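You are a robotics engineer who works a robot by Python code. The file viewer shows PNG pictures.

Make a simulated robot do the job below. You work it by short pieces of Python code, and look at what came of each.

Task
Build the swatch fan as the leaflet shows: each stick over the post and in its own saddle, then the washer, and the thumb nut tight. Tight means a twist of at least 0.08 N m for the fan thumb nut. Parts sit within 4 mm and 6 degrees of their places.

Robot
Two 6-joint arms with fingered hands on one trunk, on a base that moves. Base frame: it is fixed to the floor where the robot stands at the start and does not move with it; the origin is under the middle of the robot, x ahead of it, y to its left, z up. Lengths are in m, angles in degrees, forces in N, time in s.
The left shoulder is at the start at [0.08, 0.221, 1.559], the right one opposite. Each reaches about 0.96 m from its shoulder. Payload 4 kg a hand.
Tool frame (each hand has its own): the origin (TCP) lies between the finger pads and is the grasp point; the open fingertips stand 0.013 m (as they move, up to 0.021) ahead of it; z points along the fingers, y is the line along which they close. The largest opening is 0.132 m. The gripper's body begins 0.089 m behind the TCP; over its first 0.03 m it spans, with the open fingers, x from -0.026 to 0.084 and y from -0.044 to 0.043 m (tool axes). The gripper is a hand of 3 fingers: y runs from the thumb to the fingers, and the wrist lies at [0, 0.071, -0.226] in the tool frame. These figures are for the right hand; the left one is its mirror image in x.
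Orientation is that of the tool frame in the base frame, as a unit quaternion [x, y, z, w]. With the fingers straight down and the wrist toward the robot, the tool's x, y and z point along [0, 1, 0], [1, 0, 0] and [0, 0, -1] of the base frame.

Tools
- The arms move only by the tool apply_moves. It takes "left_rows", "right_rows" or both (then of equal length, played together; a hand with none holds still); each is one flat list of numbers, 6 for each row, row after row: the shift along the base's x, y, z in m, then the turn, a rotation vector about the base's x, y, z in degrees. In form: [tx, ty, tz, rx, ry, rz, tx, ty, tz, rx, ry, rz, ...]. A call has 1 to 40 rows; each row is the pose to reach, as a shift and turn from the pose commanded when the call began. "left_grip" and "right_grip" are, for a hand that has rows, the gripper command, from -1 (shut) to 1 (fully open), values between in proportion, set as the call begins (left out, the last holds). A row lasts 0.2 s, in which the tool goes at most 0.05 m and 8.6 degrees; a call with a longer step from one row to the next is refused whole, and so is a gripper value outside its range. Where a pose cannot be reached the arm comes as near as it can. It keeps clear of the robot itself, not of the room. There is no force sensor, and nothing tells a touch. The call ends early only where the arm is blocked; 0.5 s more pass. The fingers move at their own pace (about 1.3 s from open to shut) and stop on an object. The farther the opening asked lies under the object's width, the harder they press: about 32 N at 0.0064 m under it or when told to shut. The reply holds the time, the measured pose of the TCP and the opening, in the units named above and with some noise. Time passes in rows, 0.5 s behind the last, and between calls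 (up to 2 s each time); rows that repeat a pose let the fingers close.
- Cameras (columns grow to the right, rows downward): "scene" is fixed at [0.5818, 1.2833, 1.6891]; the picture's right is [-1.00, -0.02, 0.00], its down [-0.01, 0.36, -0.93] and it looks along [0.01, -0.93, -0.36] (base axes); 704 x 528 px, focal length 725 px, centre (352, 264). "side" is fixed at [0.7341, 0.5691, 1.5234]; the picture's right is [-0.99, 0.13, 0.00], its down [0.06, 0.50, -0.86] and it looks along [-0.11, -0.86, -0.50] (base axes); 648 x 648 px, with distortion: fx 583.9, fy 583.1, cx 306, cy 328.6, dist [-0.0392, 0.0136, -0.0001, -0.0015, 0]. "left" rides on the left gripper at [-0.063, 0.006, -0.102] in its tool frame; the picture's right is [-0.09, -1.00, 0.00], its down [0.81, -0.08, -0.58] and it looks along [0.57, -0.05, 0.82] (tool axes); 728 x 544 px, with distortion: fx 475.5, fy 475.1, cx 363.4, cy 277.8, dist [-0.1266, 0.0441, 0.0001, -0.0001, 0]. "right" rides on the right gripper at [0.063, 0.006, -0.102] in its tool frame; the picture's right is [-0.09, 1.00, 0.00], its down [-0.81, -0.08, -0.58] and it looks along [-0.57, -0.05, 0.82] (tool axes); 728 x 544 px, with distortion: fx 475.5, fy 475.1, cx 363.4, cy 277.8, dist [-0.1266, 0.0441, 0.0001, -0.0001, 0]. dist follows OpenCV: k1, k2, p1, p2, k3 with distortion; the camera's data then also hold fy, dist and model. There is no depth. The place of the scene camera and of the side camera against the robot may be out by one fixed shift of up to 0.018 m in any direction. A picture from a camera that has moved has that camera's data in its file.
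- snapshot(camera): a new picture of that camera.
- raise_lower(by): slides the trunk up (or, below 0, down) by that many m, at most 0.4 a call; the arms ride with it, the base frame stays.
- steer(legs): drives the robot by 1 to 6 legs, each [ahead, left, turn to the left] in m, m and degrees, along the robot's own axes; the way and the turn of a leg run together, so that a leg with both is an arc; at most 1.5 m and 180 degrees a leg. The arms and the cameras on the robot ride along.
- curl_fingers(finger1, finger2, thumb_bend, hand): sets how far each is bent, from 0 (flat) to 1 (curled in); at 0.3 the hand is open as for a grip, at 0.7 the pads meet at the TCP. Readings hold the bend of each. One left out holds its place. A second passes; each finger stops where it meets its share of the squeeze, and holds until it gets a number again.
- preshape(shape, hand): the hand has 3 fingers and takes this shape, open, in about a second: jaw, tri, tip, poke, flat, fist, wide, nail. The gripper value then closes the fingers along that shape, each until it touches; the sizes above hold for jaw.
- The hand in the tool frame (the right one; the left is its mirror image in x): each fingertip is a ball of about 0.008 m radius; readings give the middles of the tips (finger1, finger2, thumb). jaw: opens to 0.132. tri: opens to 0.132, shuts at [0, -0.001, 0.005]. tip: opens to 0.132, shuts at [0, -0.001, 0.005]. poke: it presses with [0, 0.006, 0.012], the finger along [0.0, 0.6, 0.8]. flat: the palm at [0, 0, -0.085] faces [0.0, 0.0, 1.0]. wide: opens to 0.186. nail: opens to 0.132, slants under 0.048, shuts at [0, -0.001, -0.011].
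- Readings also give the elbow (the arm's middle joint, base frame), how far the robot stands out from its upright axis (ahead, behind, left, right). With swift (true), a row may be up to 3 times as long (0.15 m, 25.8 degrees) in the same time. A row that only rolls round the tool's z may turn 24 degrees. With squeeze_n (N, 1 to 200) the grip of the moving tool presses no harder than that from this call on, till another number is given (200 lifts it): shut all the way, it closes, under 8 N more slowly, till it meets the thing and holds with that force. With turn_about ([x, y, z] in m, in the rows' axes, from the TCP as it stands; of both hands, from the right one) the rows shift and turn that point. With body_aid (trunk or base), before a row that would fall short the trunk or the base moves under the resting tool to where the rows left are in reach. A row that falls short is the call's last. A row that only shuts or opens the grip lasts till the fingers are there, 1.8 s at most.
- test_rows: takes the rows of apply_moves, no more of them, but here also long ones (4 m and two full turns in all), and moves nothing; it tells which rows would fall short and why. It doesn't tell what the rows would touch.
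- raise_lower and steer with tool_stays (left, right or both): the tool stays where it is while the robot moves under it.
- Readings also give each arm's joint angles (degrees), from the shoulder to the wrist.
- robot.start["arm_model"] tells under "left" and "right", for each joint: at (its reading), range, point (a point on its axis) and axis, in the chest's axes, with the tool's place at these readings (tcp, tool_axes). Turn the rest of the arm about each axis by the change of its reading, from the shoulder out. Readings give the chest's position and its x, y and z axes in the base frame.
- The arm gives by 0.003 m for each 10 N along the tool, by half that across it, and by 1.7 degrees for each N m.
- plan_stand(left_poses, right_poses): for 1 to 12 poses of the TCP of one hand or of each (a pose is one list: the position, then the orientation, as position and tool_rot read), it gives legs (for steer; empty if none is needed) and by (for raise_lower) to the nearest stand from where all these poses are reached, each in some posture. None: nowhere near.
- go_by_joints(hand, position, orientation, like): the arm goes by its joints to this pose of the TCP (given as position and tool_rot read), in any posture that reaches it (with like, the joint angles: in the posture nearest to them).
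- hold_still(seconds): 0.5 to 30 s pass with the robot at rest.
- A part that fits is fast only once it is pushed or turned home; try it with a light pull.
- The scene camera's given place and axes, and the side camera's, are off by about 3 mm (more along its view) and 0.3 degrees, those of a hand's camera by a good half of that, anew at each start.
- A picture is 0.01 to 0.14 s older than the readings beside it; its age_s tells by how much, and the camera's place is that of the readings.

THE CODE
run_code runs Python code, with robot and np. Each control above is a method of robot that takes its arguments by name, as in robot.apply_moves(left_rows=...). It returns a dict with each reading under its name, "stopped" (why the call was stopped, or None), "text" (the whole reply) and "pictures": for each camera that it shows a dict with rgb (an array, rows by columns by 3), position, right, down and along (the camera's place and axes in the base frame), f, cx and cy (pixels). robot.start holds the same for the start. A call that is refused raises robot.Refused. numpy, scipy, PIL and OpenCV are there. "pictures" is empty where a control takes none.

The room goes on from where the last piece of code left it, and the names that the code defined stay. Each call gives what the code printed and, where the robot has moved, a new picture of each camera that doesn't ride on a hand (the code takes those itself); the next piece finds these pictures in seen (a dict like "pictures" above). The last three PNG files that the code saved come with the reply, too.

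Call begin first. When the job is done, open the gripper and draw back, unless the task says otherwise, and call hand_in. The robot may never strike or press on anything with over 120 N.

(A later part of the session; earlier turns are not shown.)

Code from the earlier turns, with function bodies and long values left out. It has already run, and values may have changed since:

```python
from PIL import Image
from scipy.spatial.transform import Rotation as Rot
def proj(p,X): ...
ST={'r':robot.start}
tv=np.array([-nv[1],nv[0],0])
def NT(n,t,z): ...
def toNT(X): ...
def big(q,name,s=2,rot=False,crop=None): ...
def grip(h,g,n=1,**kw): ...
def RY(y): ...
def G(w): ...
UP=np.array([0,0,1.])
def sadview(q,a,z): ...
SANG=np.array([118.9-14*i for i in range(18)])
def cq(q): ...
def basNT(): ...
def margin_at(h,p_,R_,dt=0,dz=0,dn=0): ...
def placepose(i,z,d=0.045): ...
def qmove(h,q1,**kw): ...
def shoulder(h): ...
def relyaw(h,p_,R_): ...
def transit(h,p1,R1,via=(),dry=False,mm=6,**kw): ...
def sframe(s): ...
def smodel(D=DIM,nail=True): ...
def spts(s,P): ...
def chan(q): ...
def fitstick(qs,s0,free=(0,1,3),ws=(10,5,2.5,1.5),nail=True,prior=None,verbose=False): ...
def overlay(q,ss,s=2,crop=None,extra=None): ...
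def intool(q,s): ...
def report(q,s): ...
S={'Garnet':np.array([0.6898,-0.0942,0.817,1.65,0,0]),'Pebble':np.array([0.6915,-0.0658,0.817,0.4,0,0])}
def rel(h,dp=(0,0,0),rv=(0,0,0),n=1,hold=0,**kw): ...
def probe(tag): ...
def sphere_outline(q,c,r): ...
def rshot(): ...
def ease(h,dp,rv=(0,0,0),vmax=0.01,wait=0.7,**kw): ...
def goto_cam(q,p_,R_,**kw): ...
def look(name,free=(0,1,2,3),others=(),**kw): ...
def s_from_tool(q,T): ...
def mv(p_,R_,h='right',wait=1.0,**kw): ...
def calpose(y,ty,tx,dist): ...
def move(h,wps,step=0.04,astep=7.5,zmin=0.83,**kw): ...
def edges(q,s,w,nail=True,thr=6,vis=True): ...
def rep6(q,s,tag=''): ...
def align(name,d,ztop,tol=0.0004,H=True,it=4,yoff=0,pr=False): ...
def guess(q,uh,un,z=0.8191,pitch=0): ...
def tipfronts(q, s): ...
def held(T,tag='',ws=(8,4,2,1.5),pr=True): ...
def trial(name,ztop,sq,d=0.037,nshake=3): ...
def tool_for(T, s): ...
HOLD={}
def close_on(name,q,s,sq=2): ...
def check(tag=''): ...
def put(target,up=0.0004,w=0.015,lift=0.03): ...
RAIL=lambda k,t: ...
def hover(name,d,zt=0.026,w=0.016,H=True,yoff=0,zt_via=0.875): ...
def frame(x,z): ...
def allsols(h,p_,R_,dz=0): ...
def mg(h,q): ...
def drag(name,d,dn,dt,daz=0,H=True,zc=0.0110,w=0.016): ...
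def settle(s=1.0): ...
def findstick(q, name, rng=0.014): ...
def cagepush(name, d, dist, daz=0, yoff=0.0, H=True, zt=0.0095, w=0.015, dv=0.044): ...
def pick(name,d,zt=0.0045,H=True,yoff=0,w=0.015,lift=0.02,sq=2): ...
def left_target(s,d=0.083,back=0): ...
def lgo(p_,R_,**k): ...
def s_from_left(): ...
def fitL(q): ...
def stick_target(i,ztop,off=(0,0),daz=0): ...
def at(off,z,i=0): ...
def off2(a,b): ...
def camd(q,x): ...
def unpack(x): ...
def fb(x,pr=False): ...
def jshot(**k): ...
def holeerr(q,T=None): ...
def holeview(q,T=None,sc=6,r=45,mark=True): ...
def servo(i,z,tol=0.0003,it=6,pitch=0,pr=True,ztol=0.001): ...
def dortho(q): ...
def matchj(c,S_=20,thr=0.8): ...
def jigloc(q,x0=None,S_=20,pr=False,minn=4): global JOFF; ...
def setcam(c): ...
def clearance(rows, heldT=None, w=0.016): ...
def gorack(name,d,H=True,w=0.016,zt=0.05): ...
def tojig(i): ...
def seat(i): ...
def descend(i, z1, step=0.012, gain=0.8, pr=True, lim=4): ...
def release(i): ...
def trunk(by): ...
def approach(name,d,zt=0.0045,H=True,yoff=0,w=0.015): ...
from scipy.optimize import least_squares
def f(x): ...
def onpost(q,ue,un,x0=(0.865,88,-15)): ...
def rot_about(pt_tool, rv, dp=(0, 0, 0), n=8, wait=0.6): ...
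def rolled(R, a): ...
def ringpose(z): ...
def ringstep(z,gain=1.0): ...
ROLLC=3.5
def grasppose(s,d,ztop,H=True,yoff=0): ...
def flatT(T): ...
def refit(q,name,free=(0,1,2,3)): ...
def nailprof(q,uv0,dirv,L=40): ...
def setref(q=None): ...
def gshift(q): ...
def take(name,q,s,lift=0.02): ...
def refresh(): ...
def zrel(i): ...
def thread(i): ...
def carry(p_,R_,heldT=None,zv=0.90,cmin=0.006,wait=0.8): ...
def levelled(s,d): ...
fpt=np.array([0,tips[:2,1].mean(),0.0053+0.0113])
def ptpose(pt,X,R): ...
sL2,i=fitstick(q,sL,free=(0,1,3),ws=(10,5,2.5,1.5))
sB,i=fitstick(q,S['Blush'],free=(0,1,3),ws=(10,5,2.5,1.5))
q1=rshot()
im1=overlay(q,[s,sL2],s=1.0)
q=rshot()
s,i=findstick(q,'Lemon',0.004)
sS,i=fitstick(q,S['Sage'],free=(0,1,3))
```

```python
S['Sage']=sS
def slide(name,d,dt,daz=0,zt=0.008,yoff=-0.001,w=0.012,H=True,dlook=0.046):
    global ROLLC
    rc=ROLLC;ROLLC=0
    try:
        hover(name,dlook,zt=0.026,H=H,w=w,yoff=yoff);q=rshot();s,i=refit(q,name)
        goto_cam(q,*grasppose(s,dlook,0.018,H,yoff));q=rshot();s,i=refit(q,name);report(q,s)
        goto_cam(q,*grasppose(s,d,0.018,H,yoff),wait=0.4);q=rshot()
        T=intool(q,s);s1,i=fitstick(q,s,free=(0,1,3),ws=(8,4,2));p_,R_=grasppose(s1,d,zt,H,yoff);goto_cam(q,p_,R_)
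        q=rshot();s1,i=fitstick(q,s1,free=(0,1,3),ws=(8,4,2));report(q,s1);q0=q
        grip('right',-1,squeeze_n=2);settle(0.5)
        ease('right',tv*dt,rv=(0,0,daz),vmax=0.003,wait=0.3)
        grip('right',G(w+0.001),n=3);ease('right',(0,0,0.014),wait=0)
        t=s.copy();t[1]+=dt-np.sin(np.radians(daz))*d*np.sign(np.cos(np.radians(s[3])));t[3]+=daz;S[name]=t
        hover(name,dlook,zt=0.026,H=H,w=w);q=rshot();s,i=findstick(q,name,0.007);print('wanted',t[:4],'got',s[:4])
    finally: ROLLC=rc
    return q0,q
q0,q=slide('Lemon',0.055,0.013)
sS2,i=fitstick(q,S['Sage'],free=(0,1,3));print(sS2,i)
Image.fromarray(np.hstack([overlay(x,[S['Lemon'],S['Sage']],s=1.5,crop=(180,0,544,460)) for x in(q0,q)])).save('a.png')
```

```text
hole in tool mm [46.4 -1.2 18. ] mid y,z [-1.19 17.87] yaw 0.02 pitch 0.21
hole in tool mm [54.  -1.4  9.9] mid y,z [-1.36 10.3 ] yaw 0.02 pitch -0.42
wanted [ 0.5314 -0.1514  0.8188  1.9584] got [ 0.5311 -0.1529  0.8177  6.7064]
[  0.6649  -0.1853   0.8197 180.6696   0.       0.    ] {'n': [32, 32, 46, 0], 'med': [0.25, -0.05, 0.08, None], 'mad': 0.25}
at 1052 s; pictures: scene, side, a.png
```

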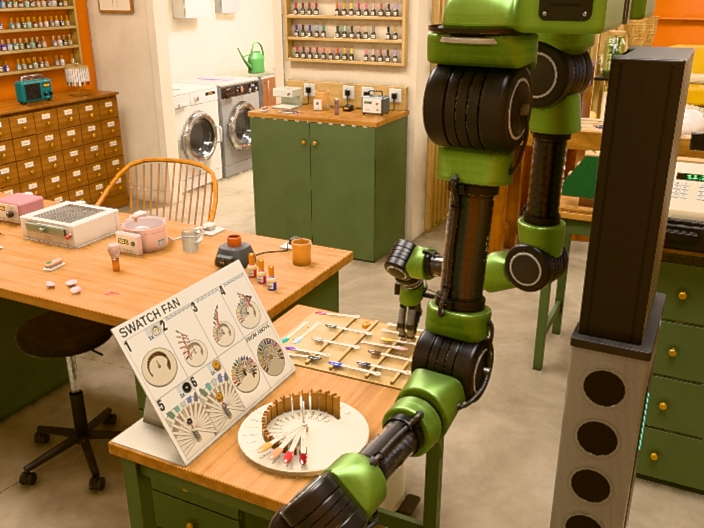

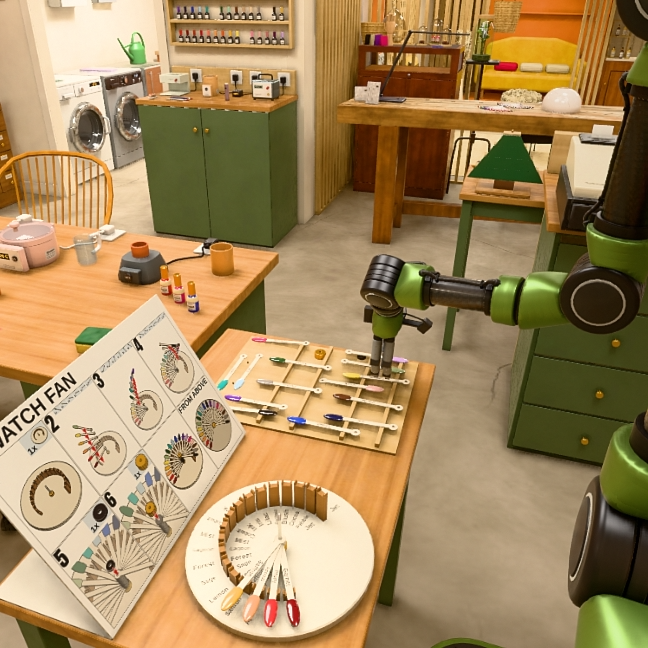

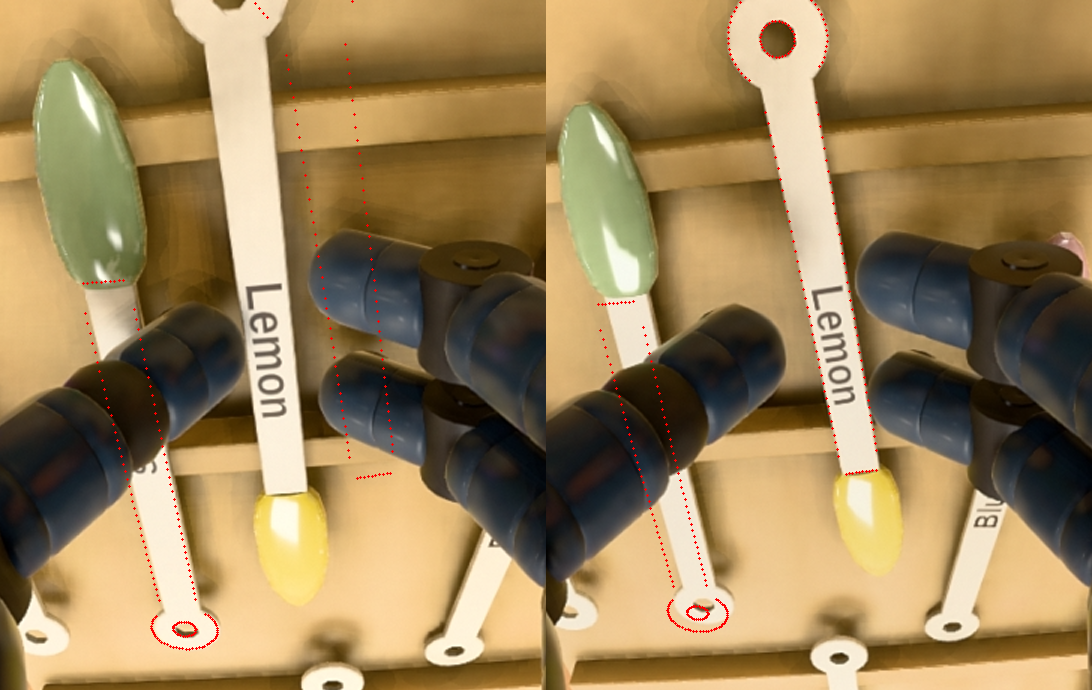

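```python
q,s=approach('Lemon',0.046,0.0042,w=0.014)
q,s=take('Lemon',q,s)
big(q,'c.png',1.0)
q=tojig(4)
q,ims=thread(4)
Image.fromarray(np.hstack(ims[:4])).save('a.png');big(q,'b.png',1.5)
```

```text
hole in tool mm [46.2 -1.2 18. ] mid y,z [-1.36 17.77] yaw -0.19 pitch 0.23
aligned [ 0.5321 -0.153   0.8187  6.684   0.    ] hole in tool mm [46.   0.1  4. ] mid y,z [-0.12  4.04] yaw -0.22 pitch -0.08
closed mad0.19 t 1061.0 w 0.0079 hole [46.1 -2.3  2.1] mid [-0.1  3. ] yaw 2.7 pitch -1.1 roll -3.4 [ 10.1  12.1 -12.5]
hole in tool mm [46.  -2.4  3.5] mid y,z [-0.16  3.76] yaw 2.8 pitch -0.27
now    mad0.19 t 1064.8 w 0.0079 hole [46.1 -2.3  2. ] mid [-0.1  3. ] yaw 2.7 pitch -1.3 roll -3.1 [ 10.1  12.1 -12.5]
hole in tool mm [45.9 -2.4  3.5] mid y,z [-0.18  3.82] yaw 2.81 pitch -0.44
carry z 0.910 turn 53 tilt 0 clear (0.0083, 27) margin 26.3
grip shift [-0.05 -0.25  0.86]
   err mm [-0.76  0.31] z 0.9035 daz -0.0 pitch -0.3 n 20
   err mm [ 0.25 -0.87] z 0.8911 daz 0.0 pitch -0.2 n 18
   err mm [-0.48 -0.13] z 0.8916 daz -0.0 pitch -0.2 n 19
   err mm [-0.49 -0.15] z 0.8916 daz -0.0 pitch -0.2 n 19
   err mm [-0.5  -0.14] z 0.8916 daz -0.0 pitch -0.2 n 19
   err mm [0.93 0.11] z 0.8908 daz -0.0 pitch -0.3 n 18
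   err mm [-0.11  0.29] z 0.8921 daz 0.0 pitch -0.2 n 19
   z 0.8812 (0.2) err [-0.21  0.43] daz -0.1 shift [-0.2 -0.8  0.9] n 17
   z 0.8734 (0.1) err [-0.07  0.04] daz -0.0 shift [-0.  -0.8  0.9] n 17
   z 0.8659 (0.6) err [-0.21 -0.2 ] daz -0.0 shift [ 0.  -1.   0.8] n 17
   z 0.8572 (-0.4) err [0.   0.25] daz -0.0 shift [-0.3 -1.5  0.8] n 16
   z 0.8494 (0.2) err [ 0.03 -0.71] daz -0.0 shift [-0.  -1.5  0.8] n 13
at 1087 s; pictures: scene, side, c.png, a.png, b.png
```

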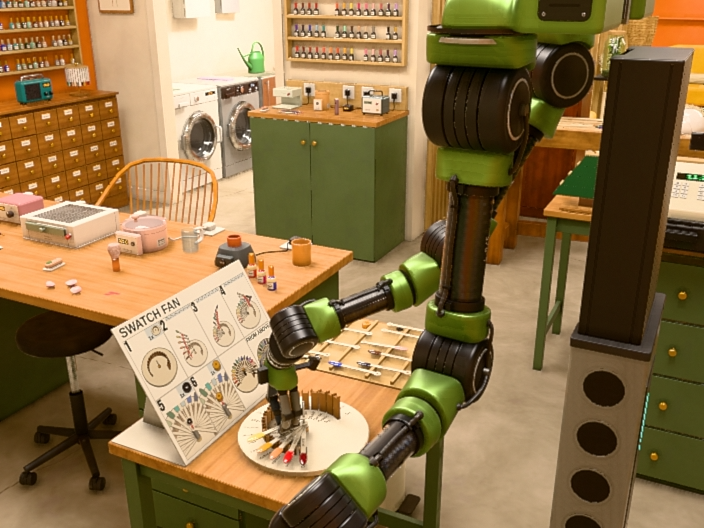

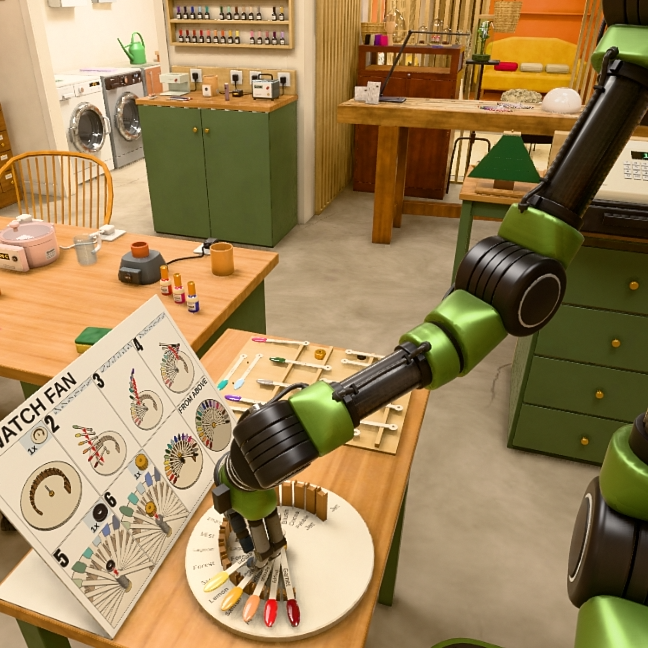

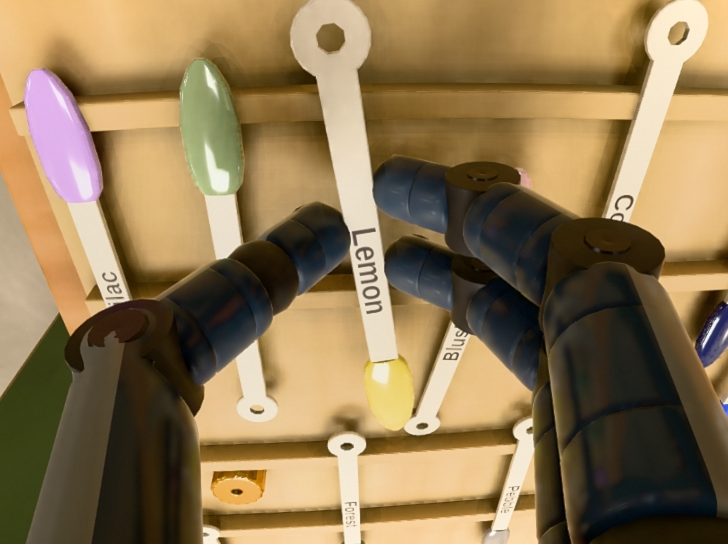

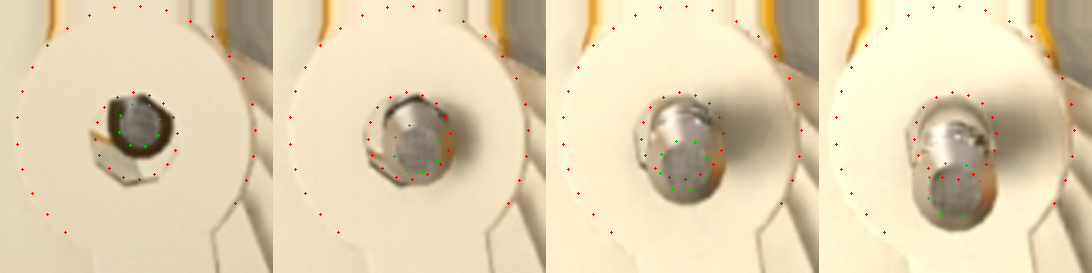

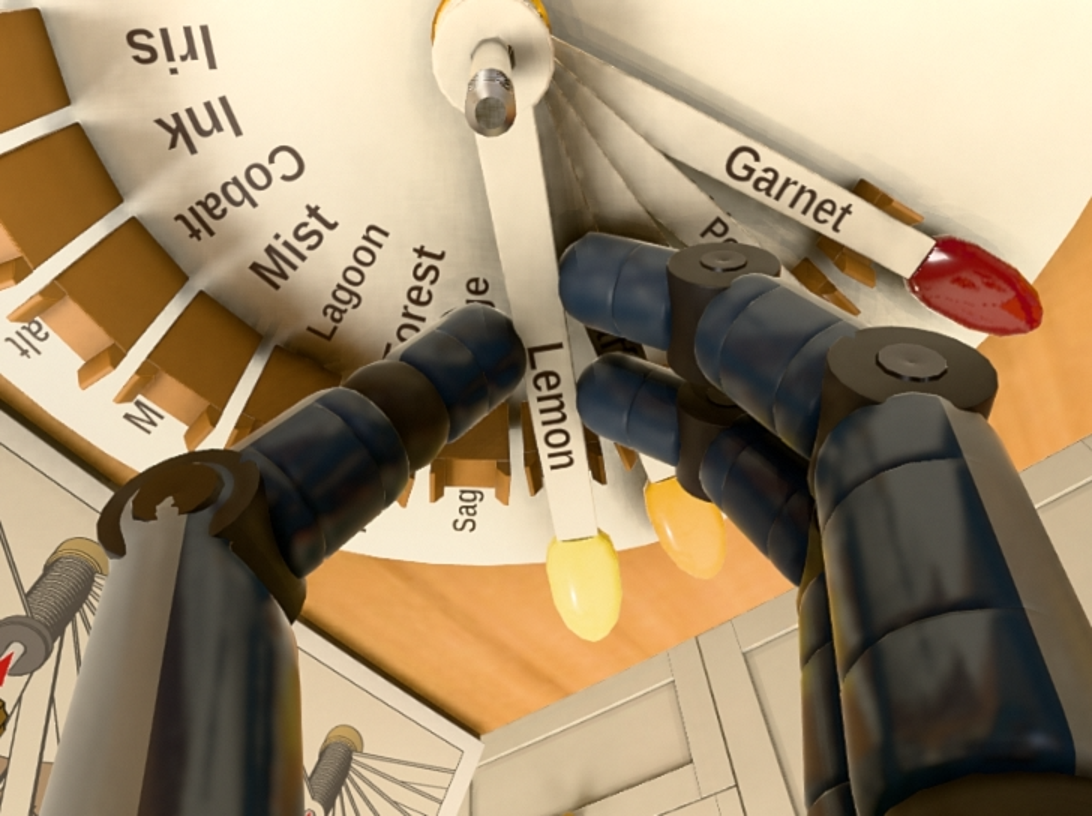

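```python
q=release(4)
ease('right',(0,0,0.03),vmax=0.02,wait=0)
S['Sage'][2]=0.8185
gorack('Sage',0.075,H=False)
q=rshot();s,i=findstick(q,'Sage',0.004);print(s,i)
def align(name,d,ztop,tol=0.0004,H=True,it=4,yoff=0,pr=False):
    for k in range(it+1):
        q=rshot();s,i=fitstick(q,S[name],free=(0,1,2,3));S[name]=s
        assert i['mad']<0.5 and (i['n'][3]>3 or not H),(s,i)
        p_,R_=grasppose(s,d,ztop,H,yoff);e=q['TR'].T@(p_-q['tp']);ea=np.degrees((R_*Rot.from_matrix(q['TR']).inv()).magnitude())
        if (abs(e[2])<tol and abs(e[1])<0.0008 and abs(e[0])<0.001 and ea<0.7) or k==it: break
        assert np.linalg.norm(e)<0.035
        goto_cam(q,p_,R_)
    return q,s
q,s=approach('Sage',0.0755,0.005,H=False,w=0.014);print(toNT(q['tp']))
Image.fromarray(overlay(q,[s],s=1.5)).save('a.png')
```

```text
carry z 0.900 turn -59 tilt 0 clear (0.0065, 8) margin 26.4
[  0.6682  -0.1871   0.8196 180.6974   0.       0.    ] {'n': [33, 32, 78, 0], 'med': [0.12, 0.11, -0.08, None], 'mad': 0.12}
hole in tool mm [-75.7  -0.7  17. ] mid y,z [-1.2 17.5] yaw -179.62 pitch -0.37
aligned [  0.6696  -0.1887   0.8164 180.5689   0.    ] hole in tool mm [-76.1   0.1   5.8] mid y,z [0.22 5.48] yaw 179.94 pitch 0.21
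[ 0.5935 -0.19    0.8219]
at 1106 s; pictures: scene, side, b.png, a.png
```

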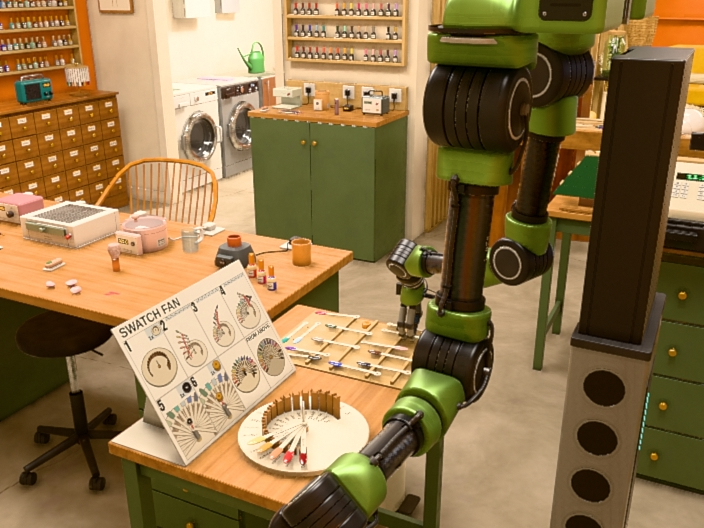

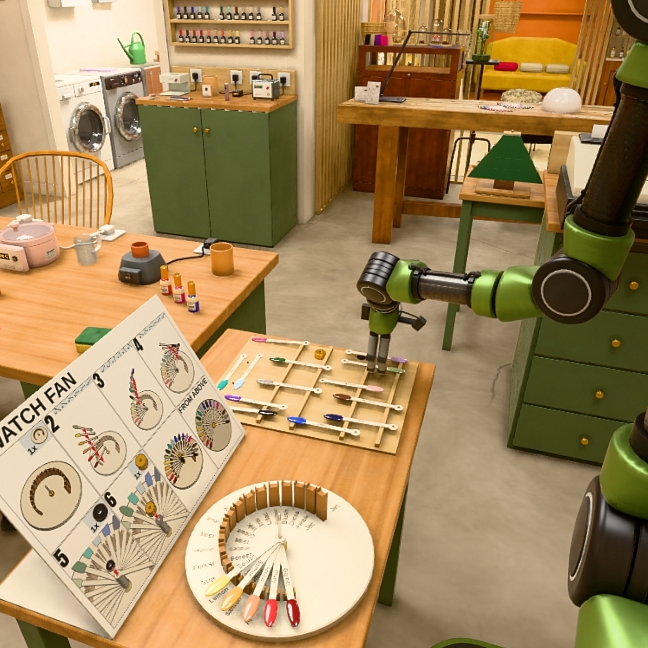

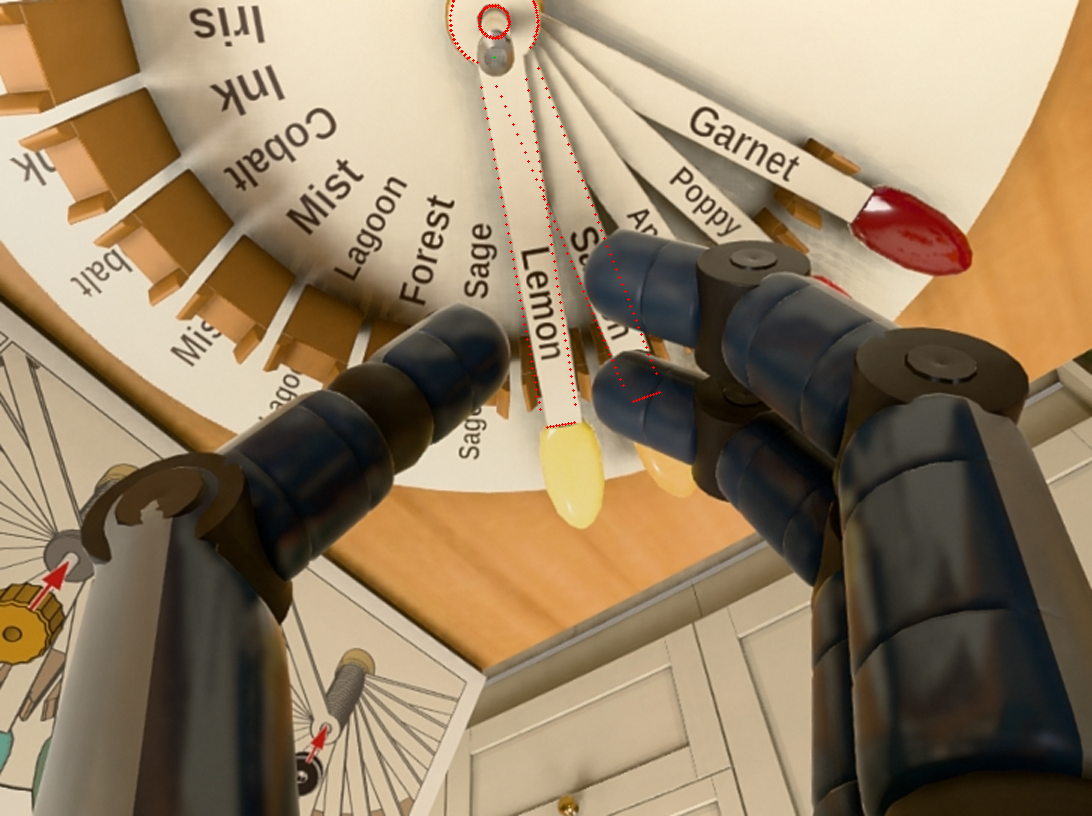

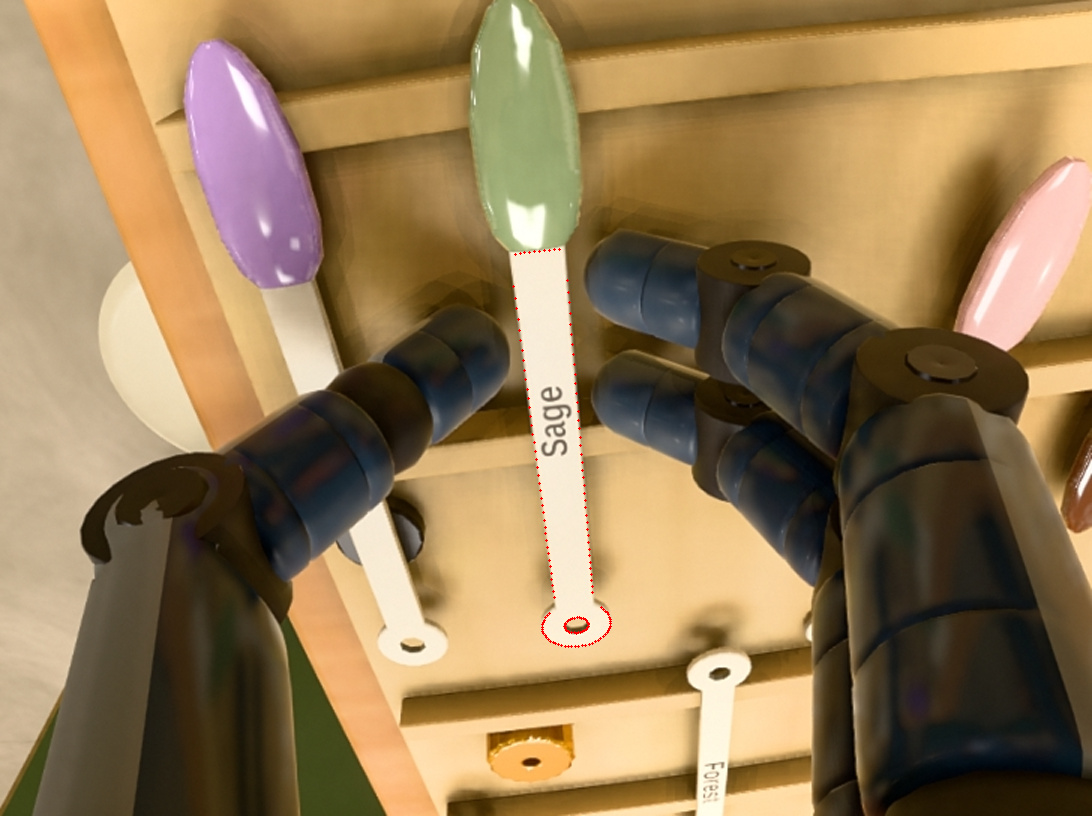

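```python
def relane(name,tgt):
    ease('right',(0,0,0.010),wait=0)
    tgt=np.array(tgt,float);tgt[2]=HOLD['z']
    p_,R_=tool_for(HOLD['T'],tgt);goto_cam(rshot(),p_+UP*0.026,R_,vmax=0.02)
    q=rshot();im=overlay(q,[tgt],s=1.0)
    put(tgt,up=0.0008,w=0.013,lift=0.04);S[name][2]=0.8185;S[name][0]-=0.002
    return im
q,s=take('Sage',q,s)
im=relane('Sage',[0.7255,-0.0305,0,181.0,0,0])
gorack('Sage',0.046)
q=rshot();s,i=findstick(q,'Sage',0.004);print(s,i)
q,s=approach('Sage',0.046,0.0042,w=0.013)
q,s=take('Sage',q,s)
Image.fromarray(np.hstack([im,overlay(q,[s],s=1.0)])).save('a.png')
```

```text
closed mad0.11 t 1107.4 w 0.0066 hole [-76.1   1.4   5.3] mid [-0.4  4.9] yaw -178.7 pitch 0.4 roll -3.4 [ 10.2  11.2 -12.7]
hole in tool mm [-76.    1.4   5.3] mid y,z [-0.42  4.87] yaw -178.65 pitch 0.29
now    mad0.14 t 1111.1 w 0.0066 hole [-77.8   1.4   6.6] mid [-0.5  6.4] yaw -178.6 pitch 0.2 roll -3.5 [ 10.2  11.2 -12.7]
hole in tool mm [-77.7   1.4   6.5] mid y,z [-0.51  6.41] yaw -178.61 pitch 0.09
over   mad0.15 t 1118.9 w 0.0067 hole [-76.    1.4   5.3] mid [-0.4  4.7] yaw -178.6 pitch 0.4 roll -3.4 [ 10.2  11.2 -12.7]
put Sage [  0.7241  -0.0322   0.8171 180.7802   0.       0.    ] {'n': [32, 32, 78, 0], 'med': [0.1, 0.13, -0.01, None], 'mad': 0.14}
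carry z 0.900 turn -178 tilt 26 clear (0.0417, 52) margin 6.4
[  0.7212  -0.0318   0.8184 180.7804   0.       0.    ] {'n': [22, 29, 78, 10], 'med': [-0.41, 0.14, -0.03, 0.11], 'mad': 0.13}
hole in tool mm [45.5 -0.6 18.2] mid y,z [-0.39 18.06] yaw 0.33 pitch 0.11
aligned [  0.7217  -0.0321   0.8174 180.715    0.    ] hole in tool mm [46.5 -0.6  4.3] mid y,z [-0.79  4.63] yaw -0.21 pitch -0.47
closed mad0.19 t 1139.4 w 0.0037 hole [46.7 -0.6  2.8] mid [-0.2  3.9] yaw 0.5 pitch -1.4 roll -3.2 [  9.4  11.1 -12.8]
hole in tool mm [46.5 -0.7  4.3] mid y,z [-0.26  4.72] yaw 0.58 pitch -0.52
now    mad0.18 t 1143.1 w 0.0037 hole [46.7 -0.9  2.9] mid [-0.2  4. ] yaw 0.9 pitch -1.3 roll -2.5 [  9.4  11.1 -12.8]
hole in tool mm [46.6 -1.   4.4] mid y,z [-0.28  4.75] yaw 0.92 pitch -0.44
at 1143 s; pictures: scene, side, a.png
```

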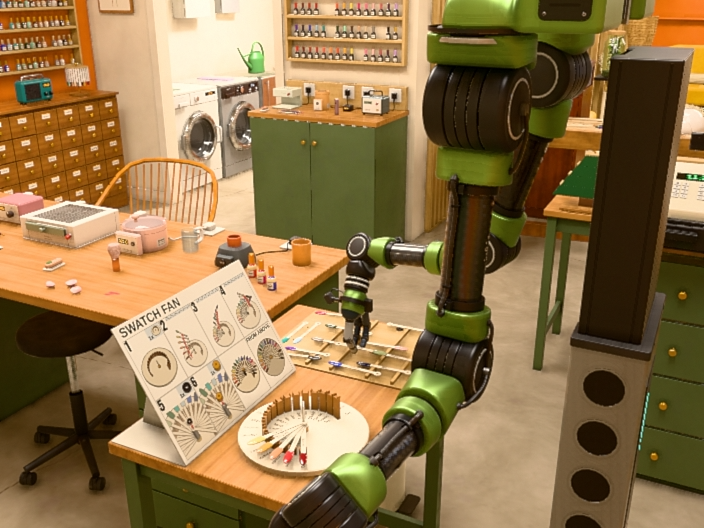

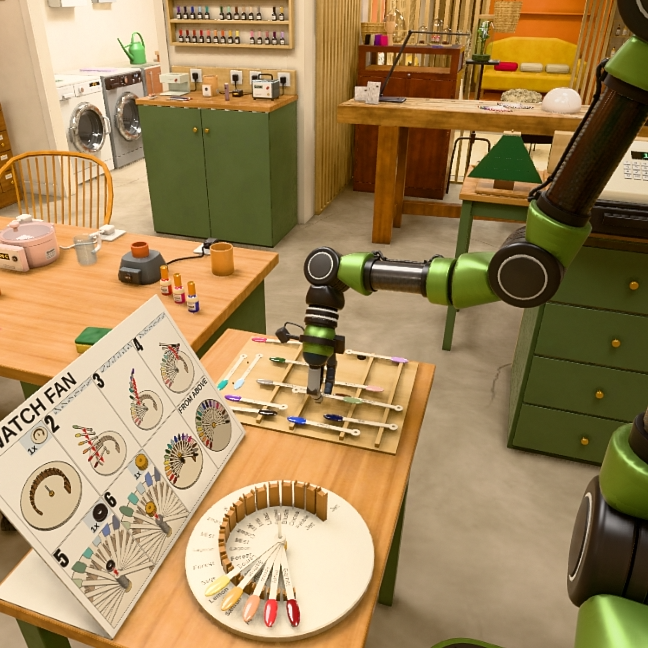

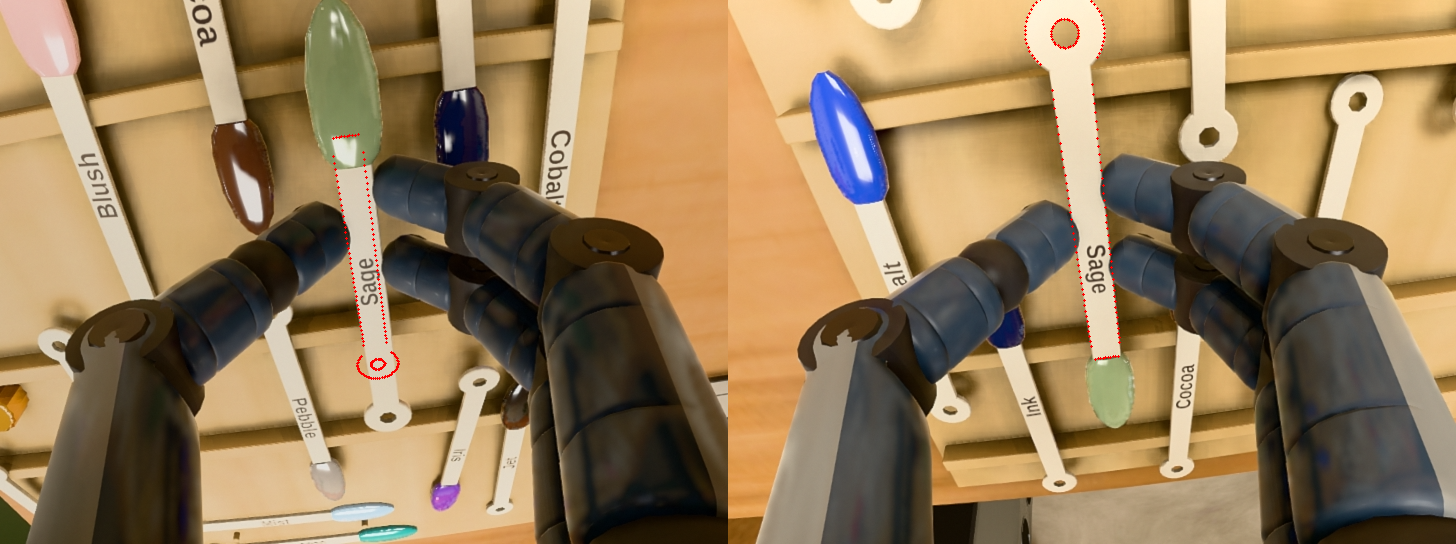

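```python
def tojig(i):
    p_,R_=tool_for(HOLD['T'],stick_target(i,0.903))
    carry(p_,R_,heldT=HOLD['T'],zv=0.91)
    q=rshot();g=gshift(q);print('grip shift',g.round(2))
    if np.abs(g[:2]).max()>2.5: big(q,'err.png',1.5);raise RuntimeError('moved in grip')
    q,e,s=servo(i,0.8915,tol=0.00038,it=8);assert np.linalg.norm(e)<0.0006;return q
def place(i):
    q=tojig(i);q,ims=thread(i);g=gshift(q)
    Image.fromarray(np.hstack(ims[:4])).save('a.png')
    assert abs(g[0])<1.5,g
    q=release(i);ease('right',(0,0,0.025),vmax=0.02,wait=0);return q
q=place(5)
```

```text
carry z 0.920 turn 227 tilt 30 clear (0.0073, 39) margin 6.5
grip shift [ 0.31 -0.75  0.97]
   err mm [-1.2  -0.76] z 0.9047 daz -0.0 pitch -0.3 n 17
   err mm [-0.2   0.24] z 0.8927 daz -0.0 pitch -0.3 n 17
   err mm [0.14 0.05] z 0.8907 daz -0.0 pitch -0.3 n 17
   z 0.8814 (0.4) err [ 0.59 -0.62] daz -0.1 shift [ 0.3 -1.   1. ] n 14
   z 0.8740 (0.3) err [ 0.14 -0.15] daz -0.1 shift [ 0.3 -1.   1. ] n 14
   z 0.8661 (-0.2) err [-0.41  0.37] daz -0.1 shift [-0.2 -1.5  1. ] n 15
   z 0.8585 (0.1) err [ 0.12 -0.34] daz -0.1 shift [ 0.2 -1.   1. ] n 16
   z 0.8511 (0.4) err [-0.09  0.05] daz -0.1 shift [ 0.1 -1.   1. ] n 12
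at 1169 s; pictures: scene, side, a.png, b.png
```

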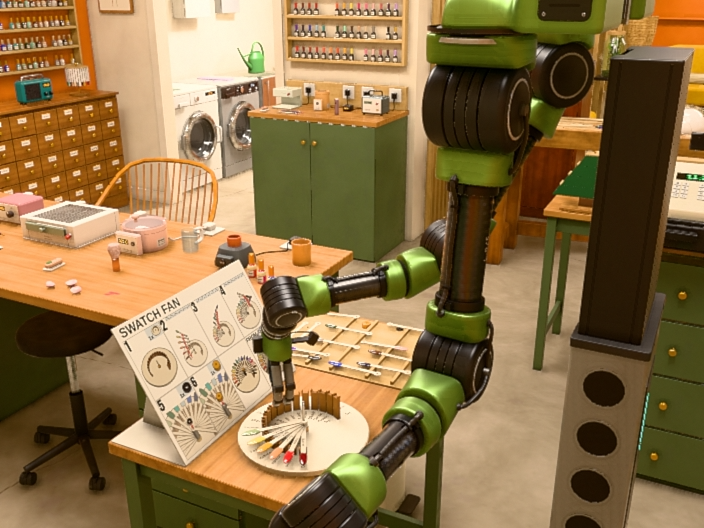

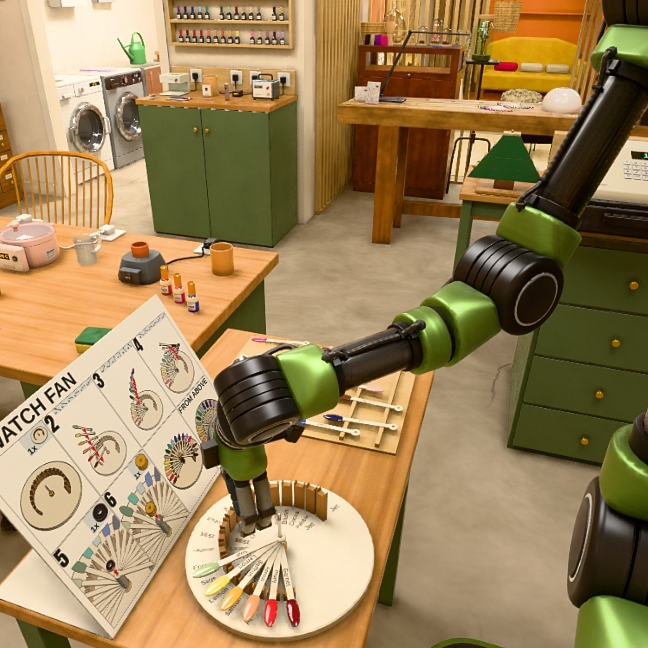

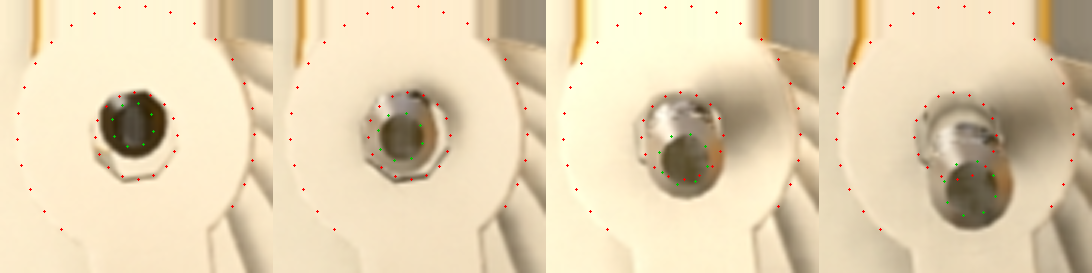

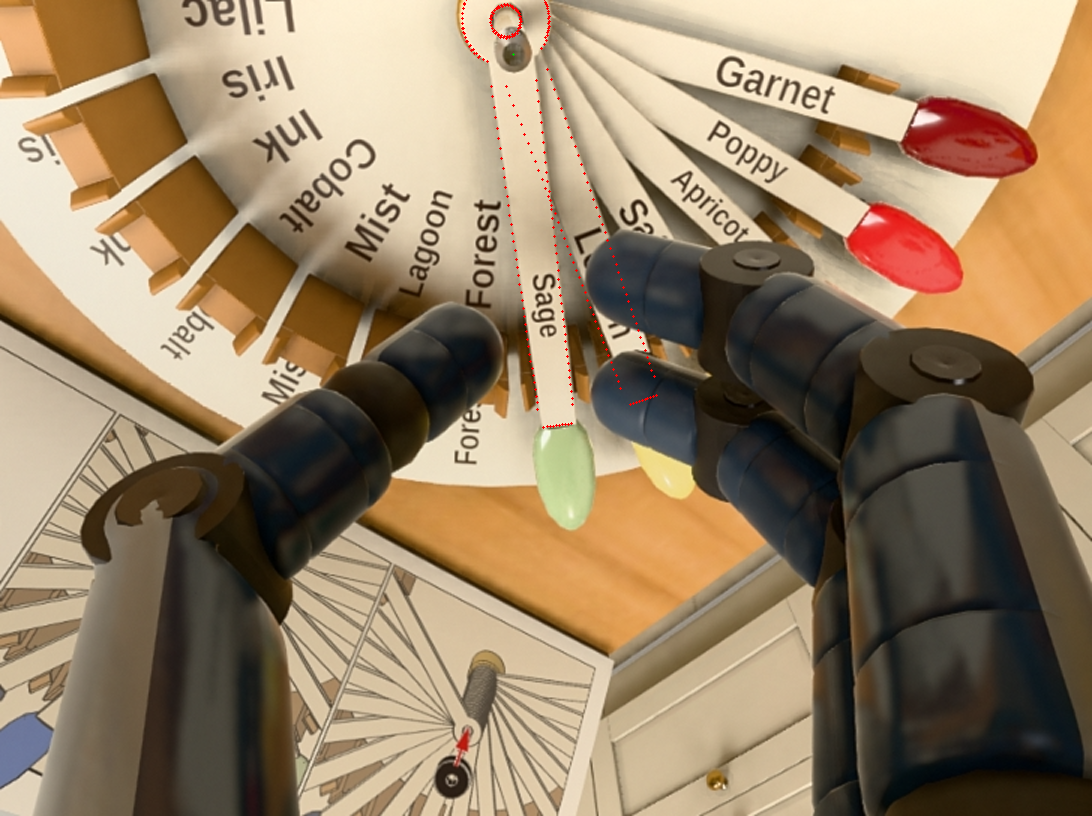

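```python
def fetch(name,d=0.046,zt=0.0042,w=0.014,yoff=0,rng=0.004):
    gorack(name,d)
    q=rshot();s,i=findstick(q,name,rng);print(s,i)
    q,s=approach(name,d,zt,w=w,yoff=yoff)
    q,s=take(name,q,s);Image.fromarray(overlay(q,[s],s=1.0)).save('c.png');return q,s
S['Forest'][:3]=[0.695,-0.151,0.8188]
fetch('Forest')
q=place(6)
```

```text
carry z 0.910 turn -45 tilt 0 clear (0.0084, 0) margin 25.3
[ 0.6977 -0.1511  0.8191  2.2468  0.      0.    ] {'n': [26, 32, 78, 10], 'med': [-0.49, 0.24, -0.03, 0.12], 'mad': 0.15}
hole in tool mm [46.5 -1.1 17.7] mid y,z [-1.13 17.71] yaw -0.03 pitch 0.0
aligned [ 0.6978 -0.1508  0.818   2.1278  0.    ] hole in tool mm [45.6  0.1  4.1] mid y,z [0.41 4.22] yaw 0.44 pitch -0.18
closed mad0.22 t 1183.1 w 0.0066 hole [45.7 -1.4  2.6] mid [0.2 3.5] yaw 2.1 pitch -1.2 roll -3.2 [ 11.6  12.1 -11.8]
hole in tool mm [45.6 -1.6  4.1] mid y,z [0.17 4.31] yaw 2.19 pitch -0.28
now    mad0.22 t 1187.1 w 0.0063 hole [45.7 -0.9  1.8] mid [0.1 3.7] yaw 1.3 pitch -2.3 roll -2.4 [ 11.6  11.4 -11.8]
hole in tool mm [45.6 -1.   3.4] mid y,z [0.06 4.48] yaw 1.36 pitch -1.39
carry z 0.910 turn 31 tilt 0 clear (0.0082, 29) margin 20.5
grip shift [-0.13  1.    0.49]
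   err mm [-2.65  0.04] z 0.9037 daz 0.4 pitch -0.0 n 16
   err mm [0.6  0.24] z 0.8915 daz 0.5 pitch -0.0 n 13
   err mm [ 0.28 -0.66] z 0.8916 daz 0.4 pitch -0.0 n 13
   err mm [-0.48 -0.04] z 0.8921 daz 0.4 pitch -0.1 n 14
   err mm [-0.13  0.45] z 0.8911 daz 0.4 pitch -0.1 n 13
   err mm [ 0.29 -0.11] z 0.8913 daz 0.5 pitch 0.0 n 13
   z 0.8819 (0.9) err [ 0.26 -0.52] daz 0.4 shift [-0.   0.   0.5] n 13
   z 0.8723 (-0.4) err [0.6  0.27] daz 0.4 shift [-1.2 -9.   0.5] n 13
Traceback (most recent call last):
  File "code158", line 8, in <module>
    q=place(6)
  File "code157", line 8, in place
    q=tojig(i);q,ims=thread(i);g=gshift(q)
                     ~~~~~~^^^
  File "code145", line 14, in thread
    if zrel(i)<0.880: q,ims2=descend(i,zrel(i),step=0.010,gain=0.7,lim=5);ims=ims+ims2[1:]
                             ~~~~~~~^^^^^^^^^^^^^^^^^^^^^^^^^^^^^^^^^^^^^
  File "code111", line 10, in descend
    if np.abs(g[:2]).max()>lim: big(q,'err.png',1.5);raise RuntimeError('stick moved in grip')
                                                     ^^^^^^^^^^^^^^^^^^^^^^^^^^^^^^^^^^^^^^^^^
RuntimeError: stick moved in grip
at 1203 s; pictures: scene, side, c.png, err.png
```

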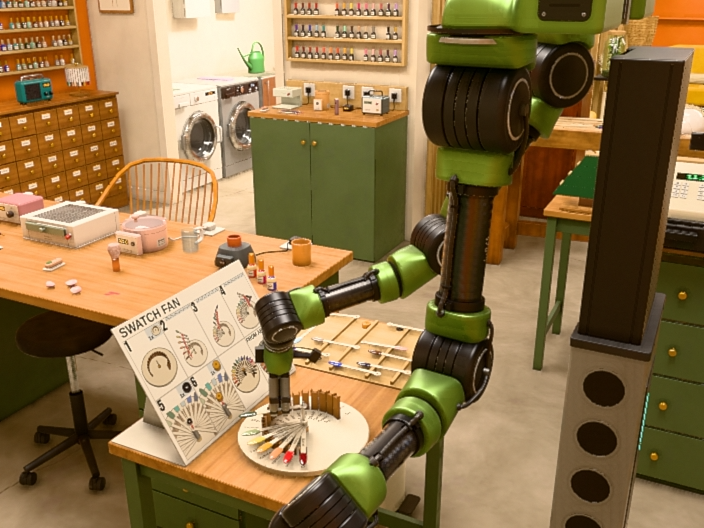

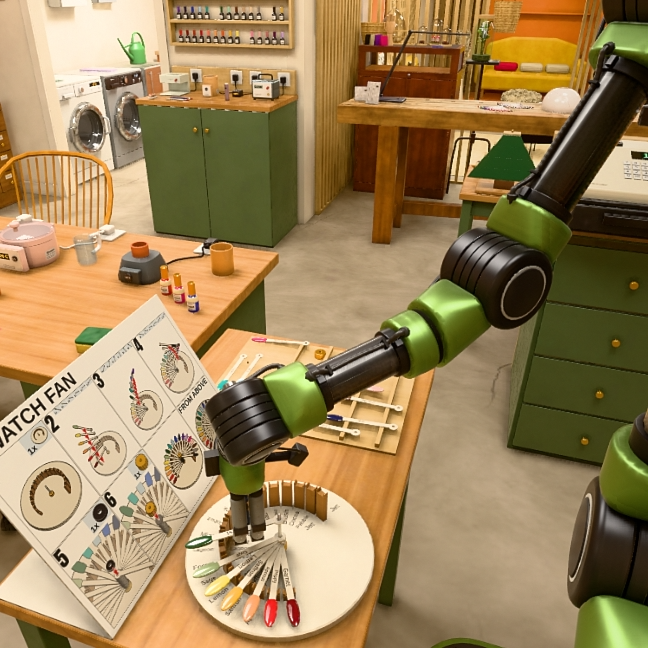

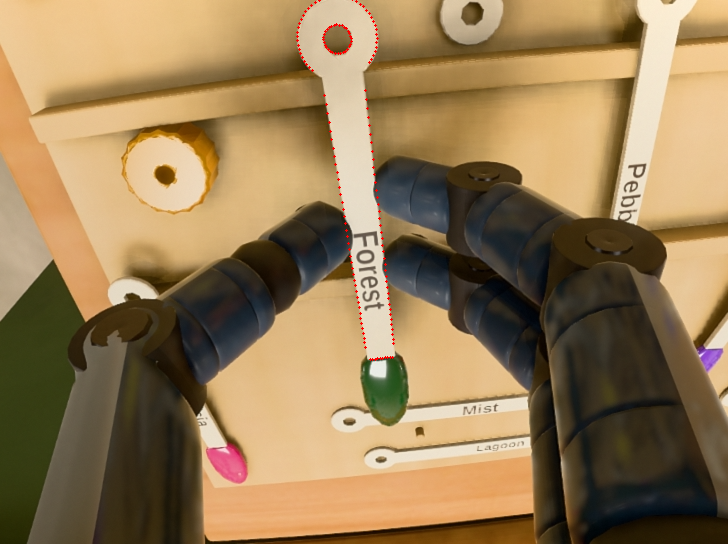

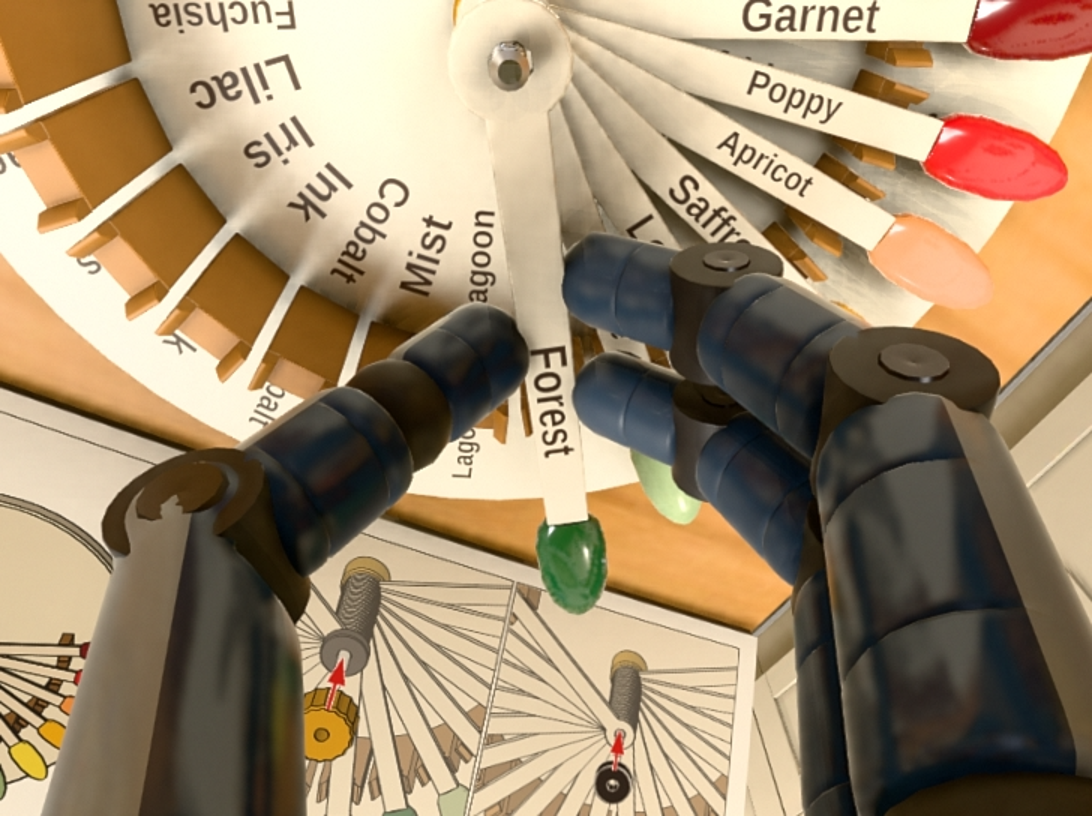

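```python
def refitT(q,ue,un):
    # hole centre and nail base pixels -> stick in the tool, the grip depth held as it was
    T=HOLD['T'];k=T[0][0]/-T[1][0];m=T[0]+T[1]*k
    def mk(x):
        ex=np.array([-np.cos(np.radians(x[2]))*np.cos(np.radians(x[3])),np.sin(np.radians(x[2])),np.sin(np.radians(x[3]))]);c=np.array([0,x[1]/1000,m[2]])
        return (c-ex*x[0]/1000,ex,T[2])
    def f(x):
        t=mk(x);W=lambda p:q['tp']+q['TR']@p
        return np.r_[proj(q,W(t[0]))[0]-ue,proj(q,W(t[0]+t[1]*0.0926))[0]-un]
    so=least_squares(f,[k*1000,m[1]*1000,0,5]);print('d,y,yaw,droop',so.x.round(2));return mk(so.x)
q=jshot()
Image.fromarray(holeview(q)).save('a.png')
big(q,'b.png',s=6,crop=(330,300,430,400))
u=proj(q,sframe(s_from_tool(q,HOLD['T']))[0])[0];print(u)
```

```text
[336.976   38.9613]
at 1203 s; pictures: a.png, b.png
```

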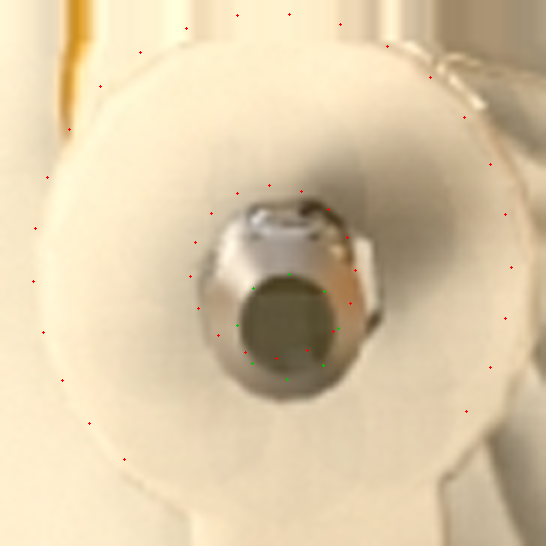

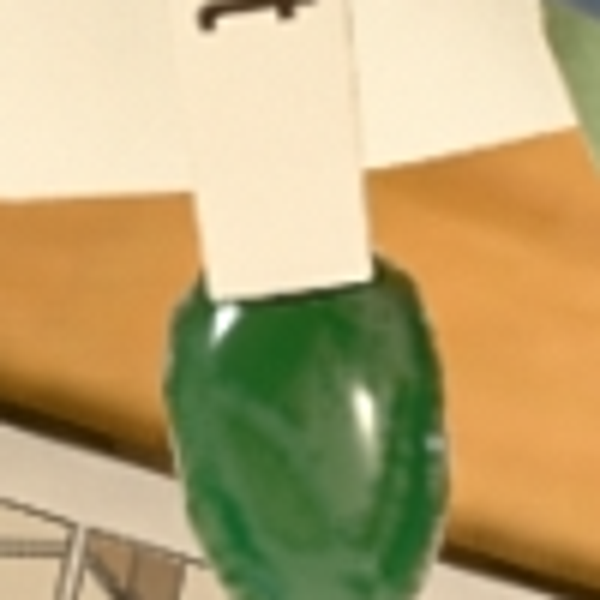

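```python
HOLD['T']=refitT(q,np.array([339.6,42.0]),np.array([378.4,347.9]));setref(q)
e,s=holeerr(q);print(e*1000,s)
XB=-0.0002
_holeerr=holeerr
def descend(i,z1,step=0.012,gain=0.8,pr=True,lim=4):
    # fixed number of steps; aims the post a little toward the hole's near wall
    q=jshot();e,s=holeerr(q);n=int(np.ceil((s[2]-z1)/step-0.05));ims=[holeview(q,sc=3)]
    for k in range(n):
        dz=(s[2]-z1)/(n-k);zw=s[2]-dz;c=q['TR']@np.r_[e-[XB,0],0]*[1,1,0]
        ease('right',c*gain-UP*dz,wait=0.5)
        q=jshot();e,s=holeerr(q);g=gshift(q);ims.append(holeview(q,sc=3))
        if pr: print('   z %.4f (%.1f) err'%(s[2],(s[2]-zw)*1000),(e*1000).round(2),'daz %.1f'%((s[3]-SANG[i]+180)%360-180),'shift',g.round(1),'n',q['jn'])
        if np.abs(g[:2]).max()>lim: big(q,'err.png',1.5);raise RuntimeError('stick moved in grip')
        if s[2]-zw>0.0025: big(q,'err.png',1.5);raise RuntimeError('held up')
    return q,ims
# level the stick a little and centre it first
rv=np.degrees((tool_for(HOLD['T'],np.r_[s[:3],SANG[6],s[4]*0.3,s[5]])[1]*Rot.from_matrix(q['TR']).inv()).as_rotvec())
rot_about(HOLD['T'][0]-HOLD['T'][2]*0.0012,rv,dp=q['TR']@np.r_[e-[XB,0],0]*[1,1,0])
q=jshot();e,s=holeerr(q);print(e*1000,s,gshift(q))
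Image.fromarray(holeview(q)).save('a.png')
```

```text
d,y,yaw,droop [45.79  0.08  0.52  6.44]
[ 0.5543 -0.1378] [ 0.626   0.31    0.8763 34.7202 -5.2523  0.2295]
[-0.4692 -0.8783] [ 0.6246  0.31    0.8764 34.6212 -1.4508 -0.0239] [1.1328 6.5    0.9957]
at 1206 s; pictures: scene, side, a.png
```

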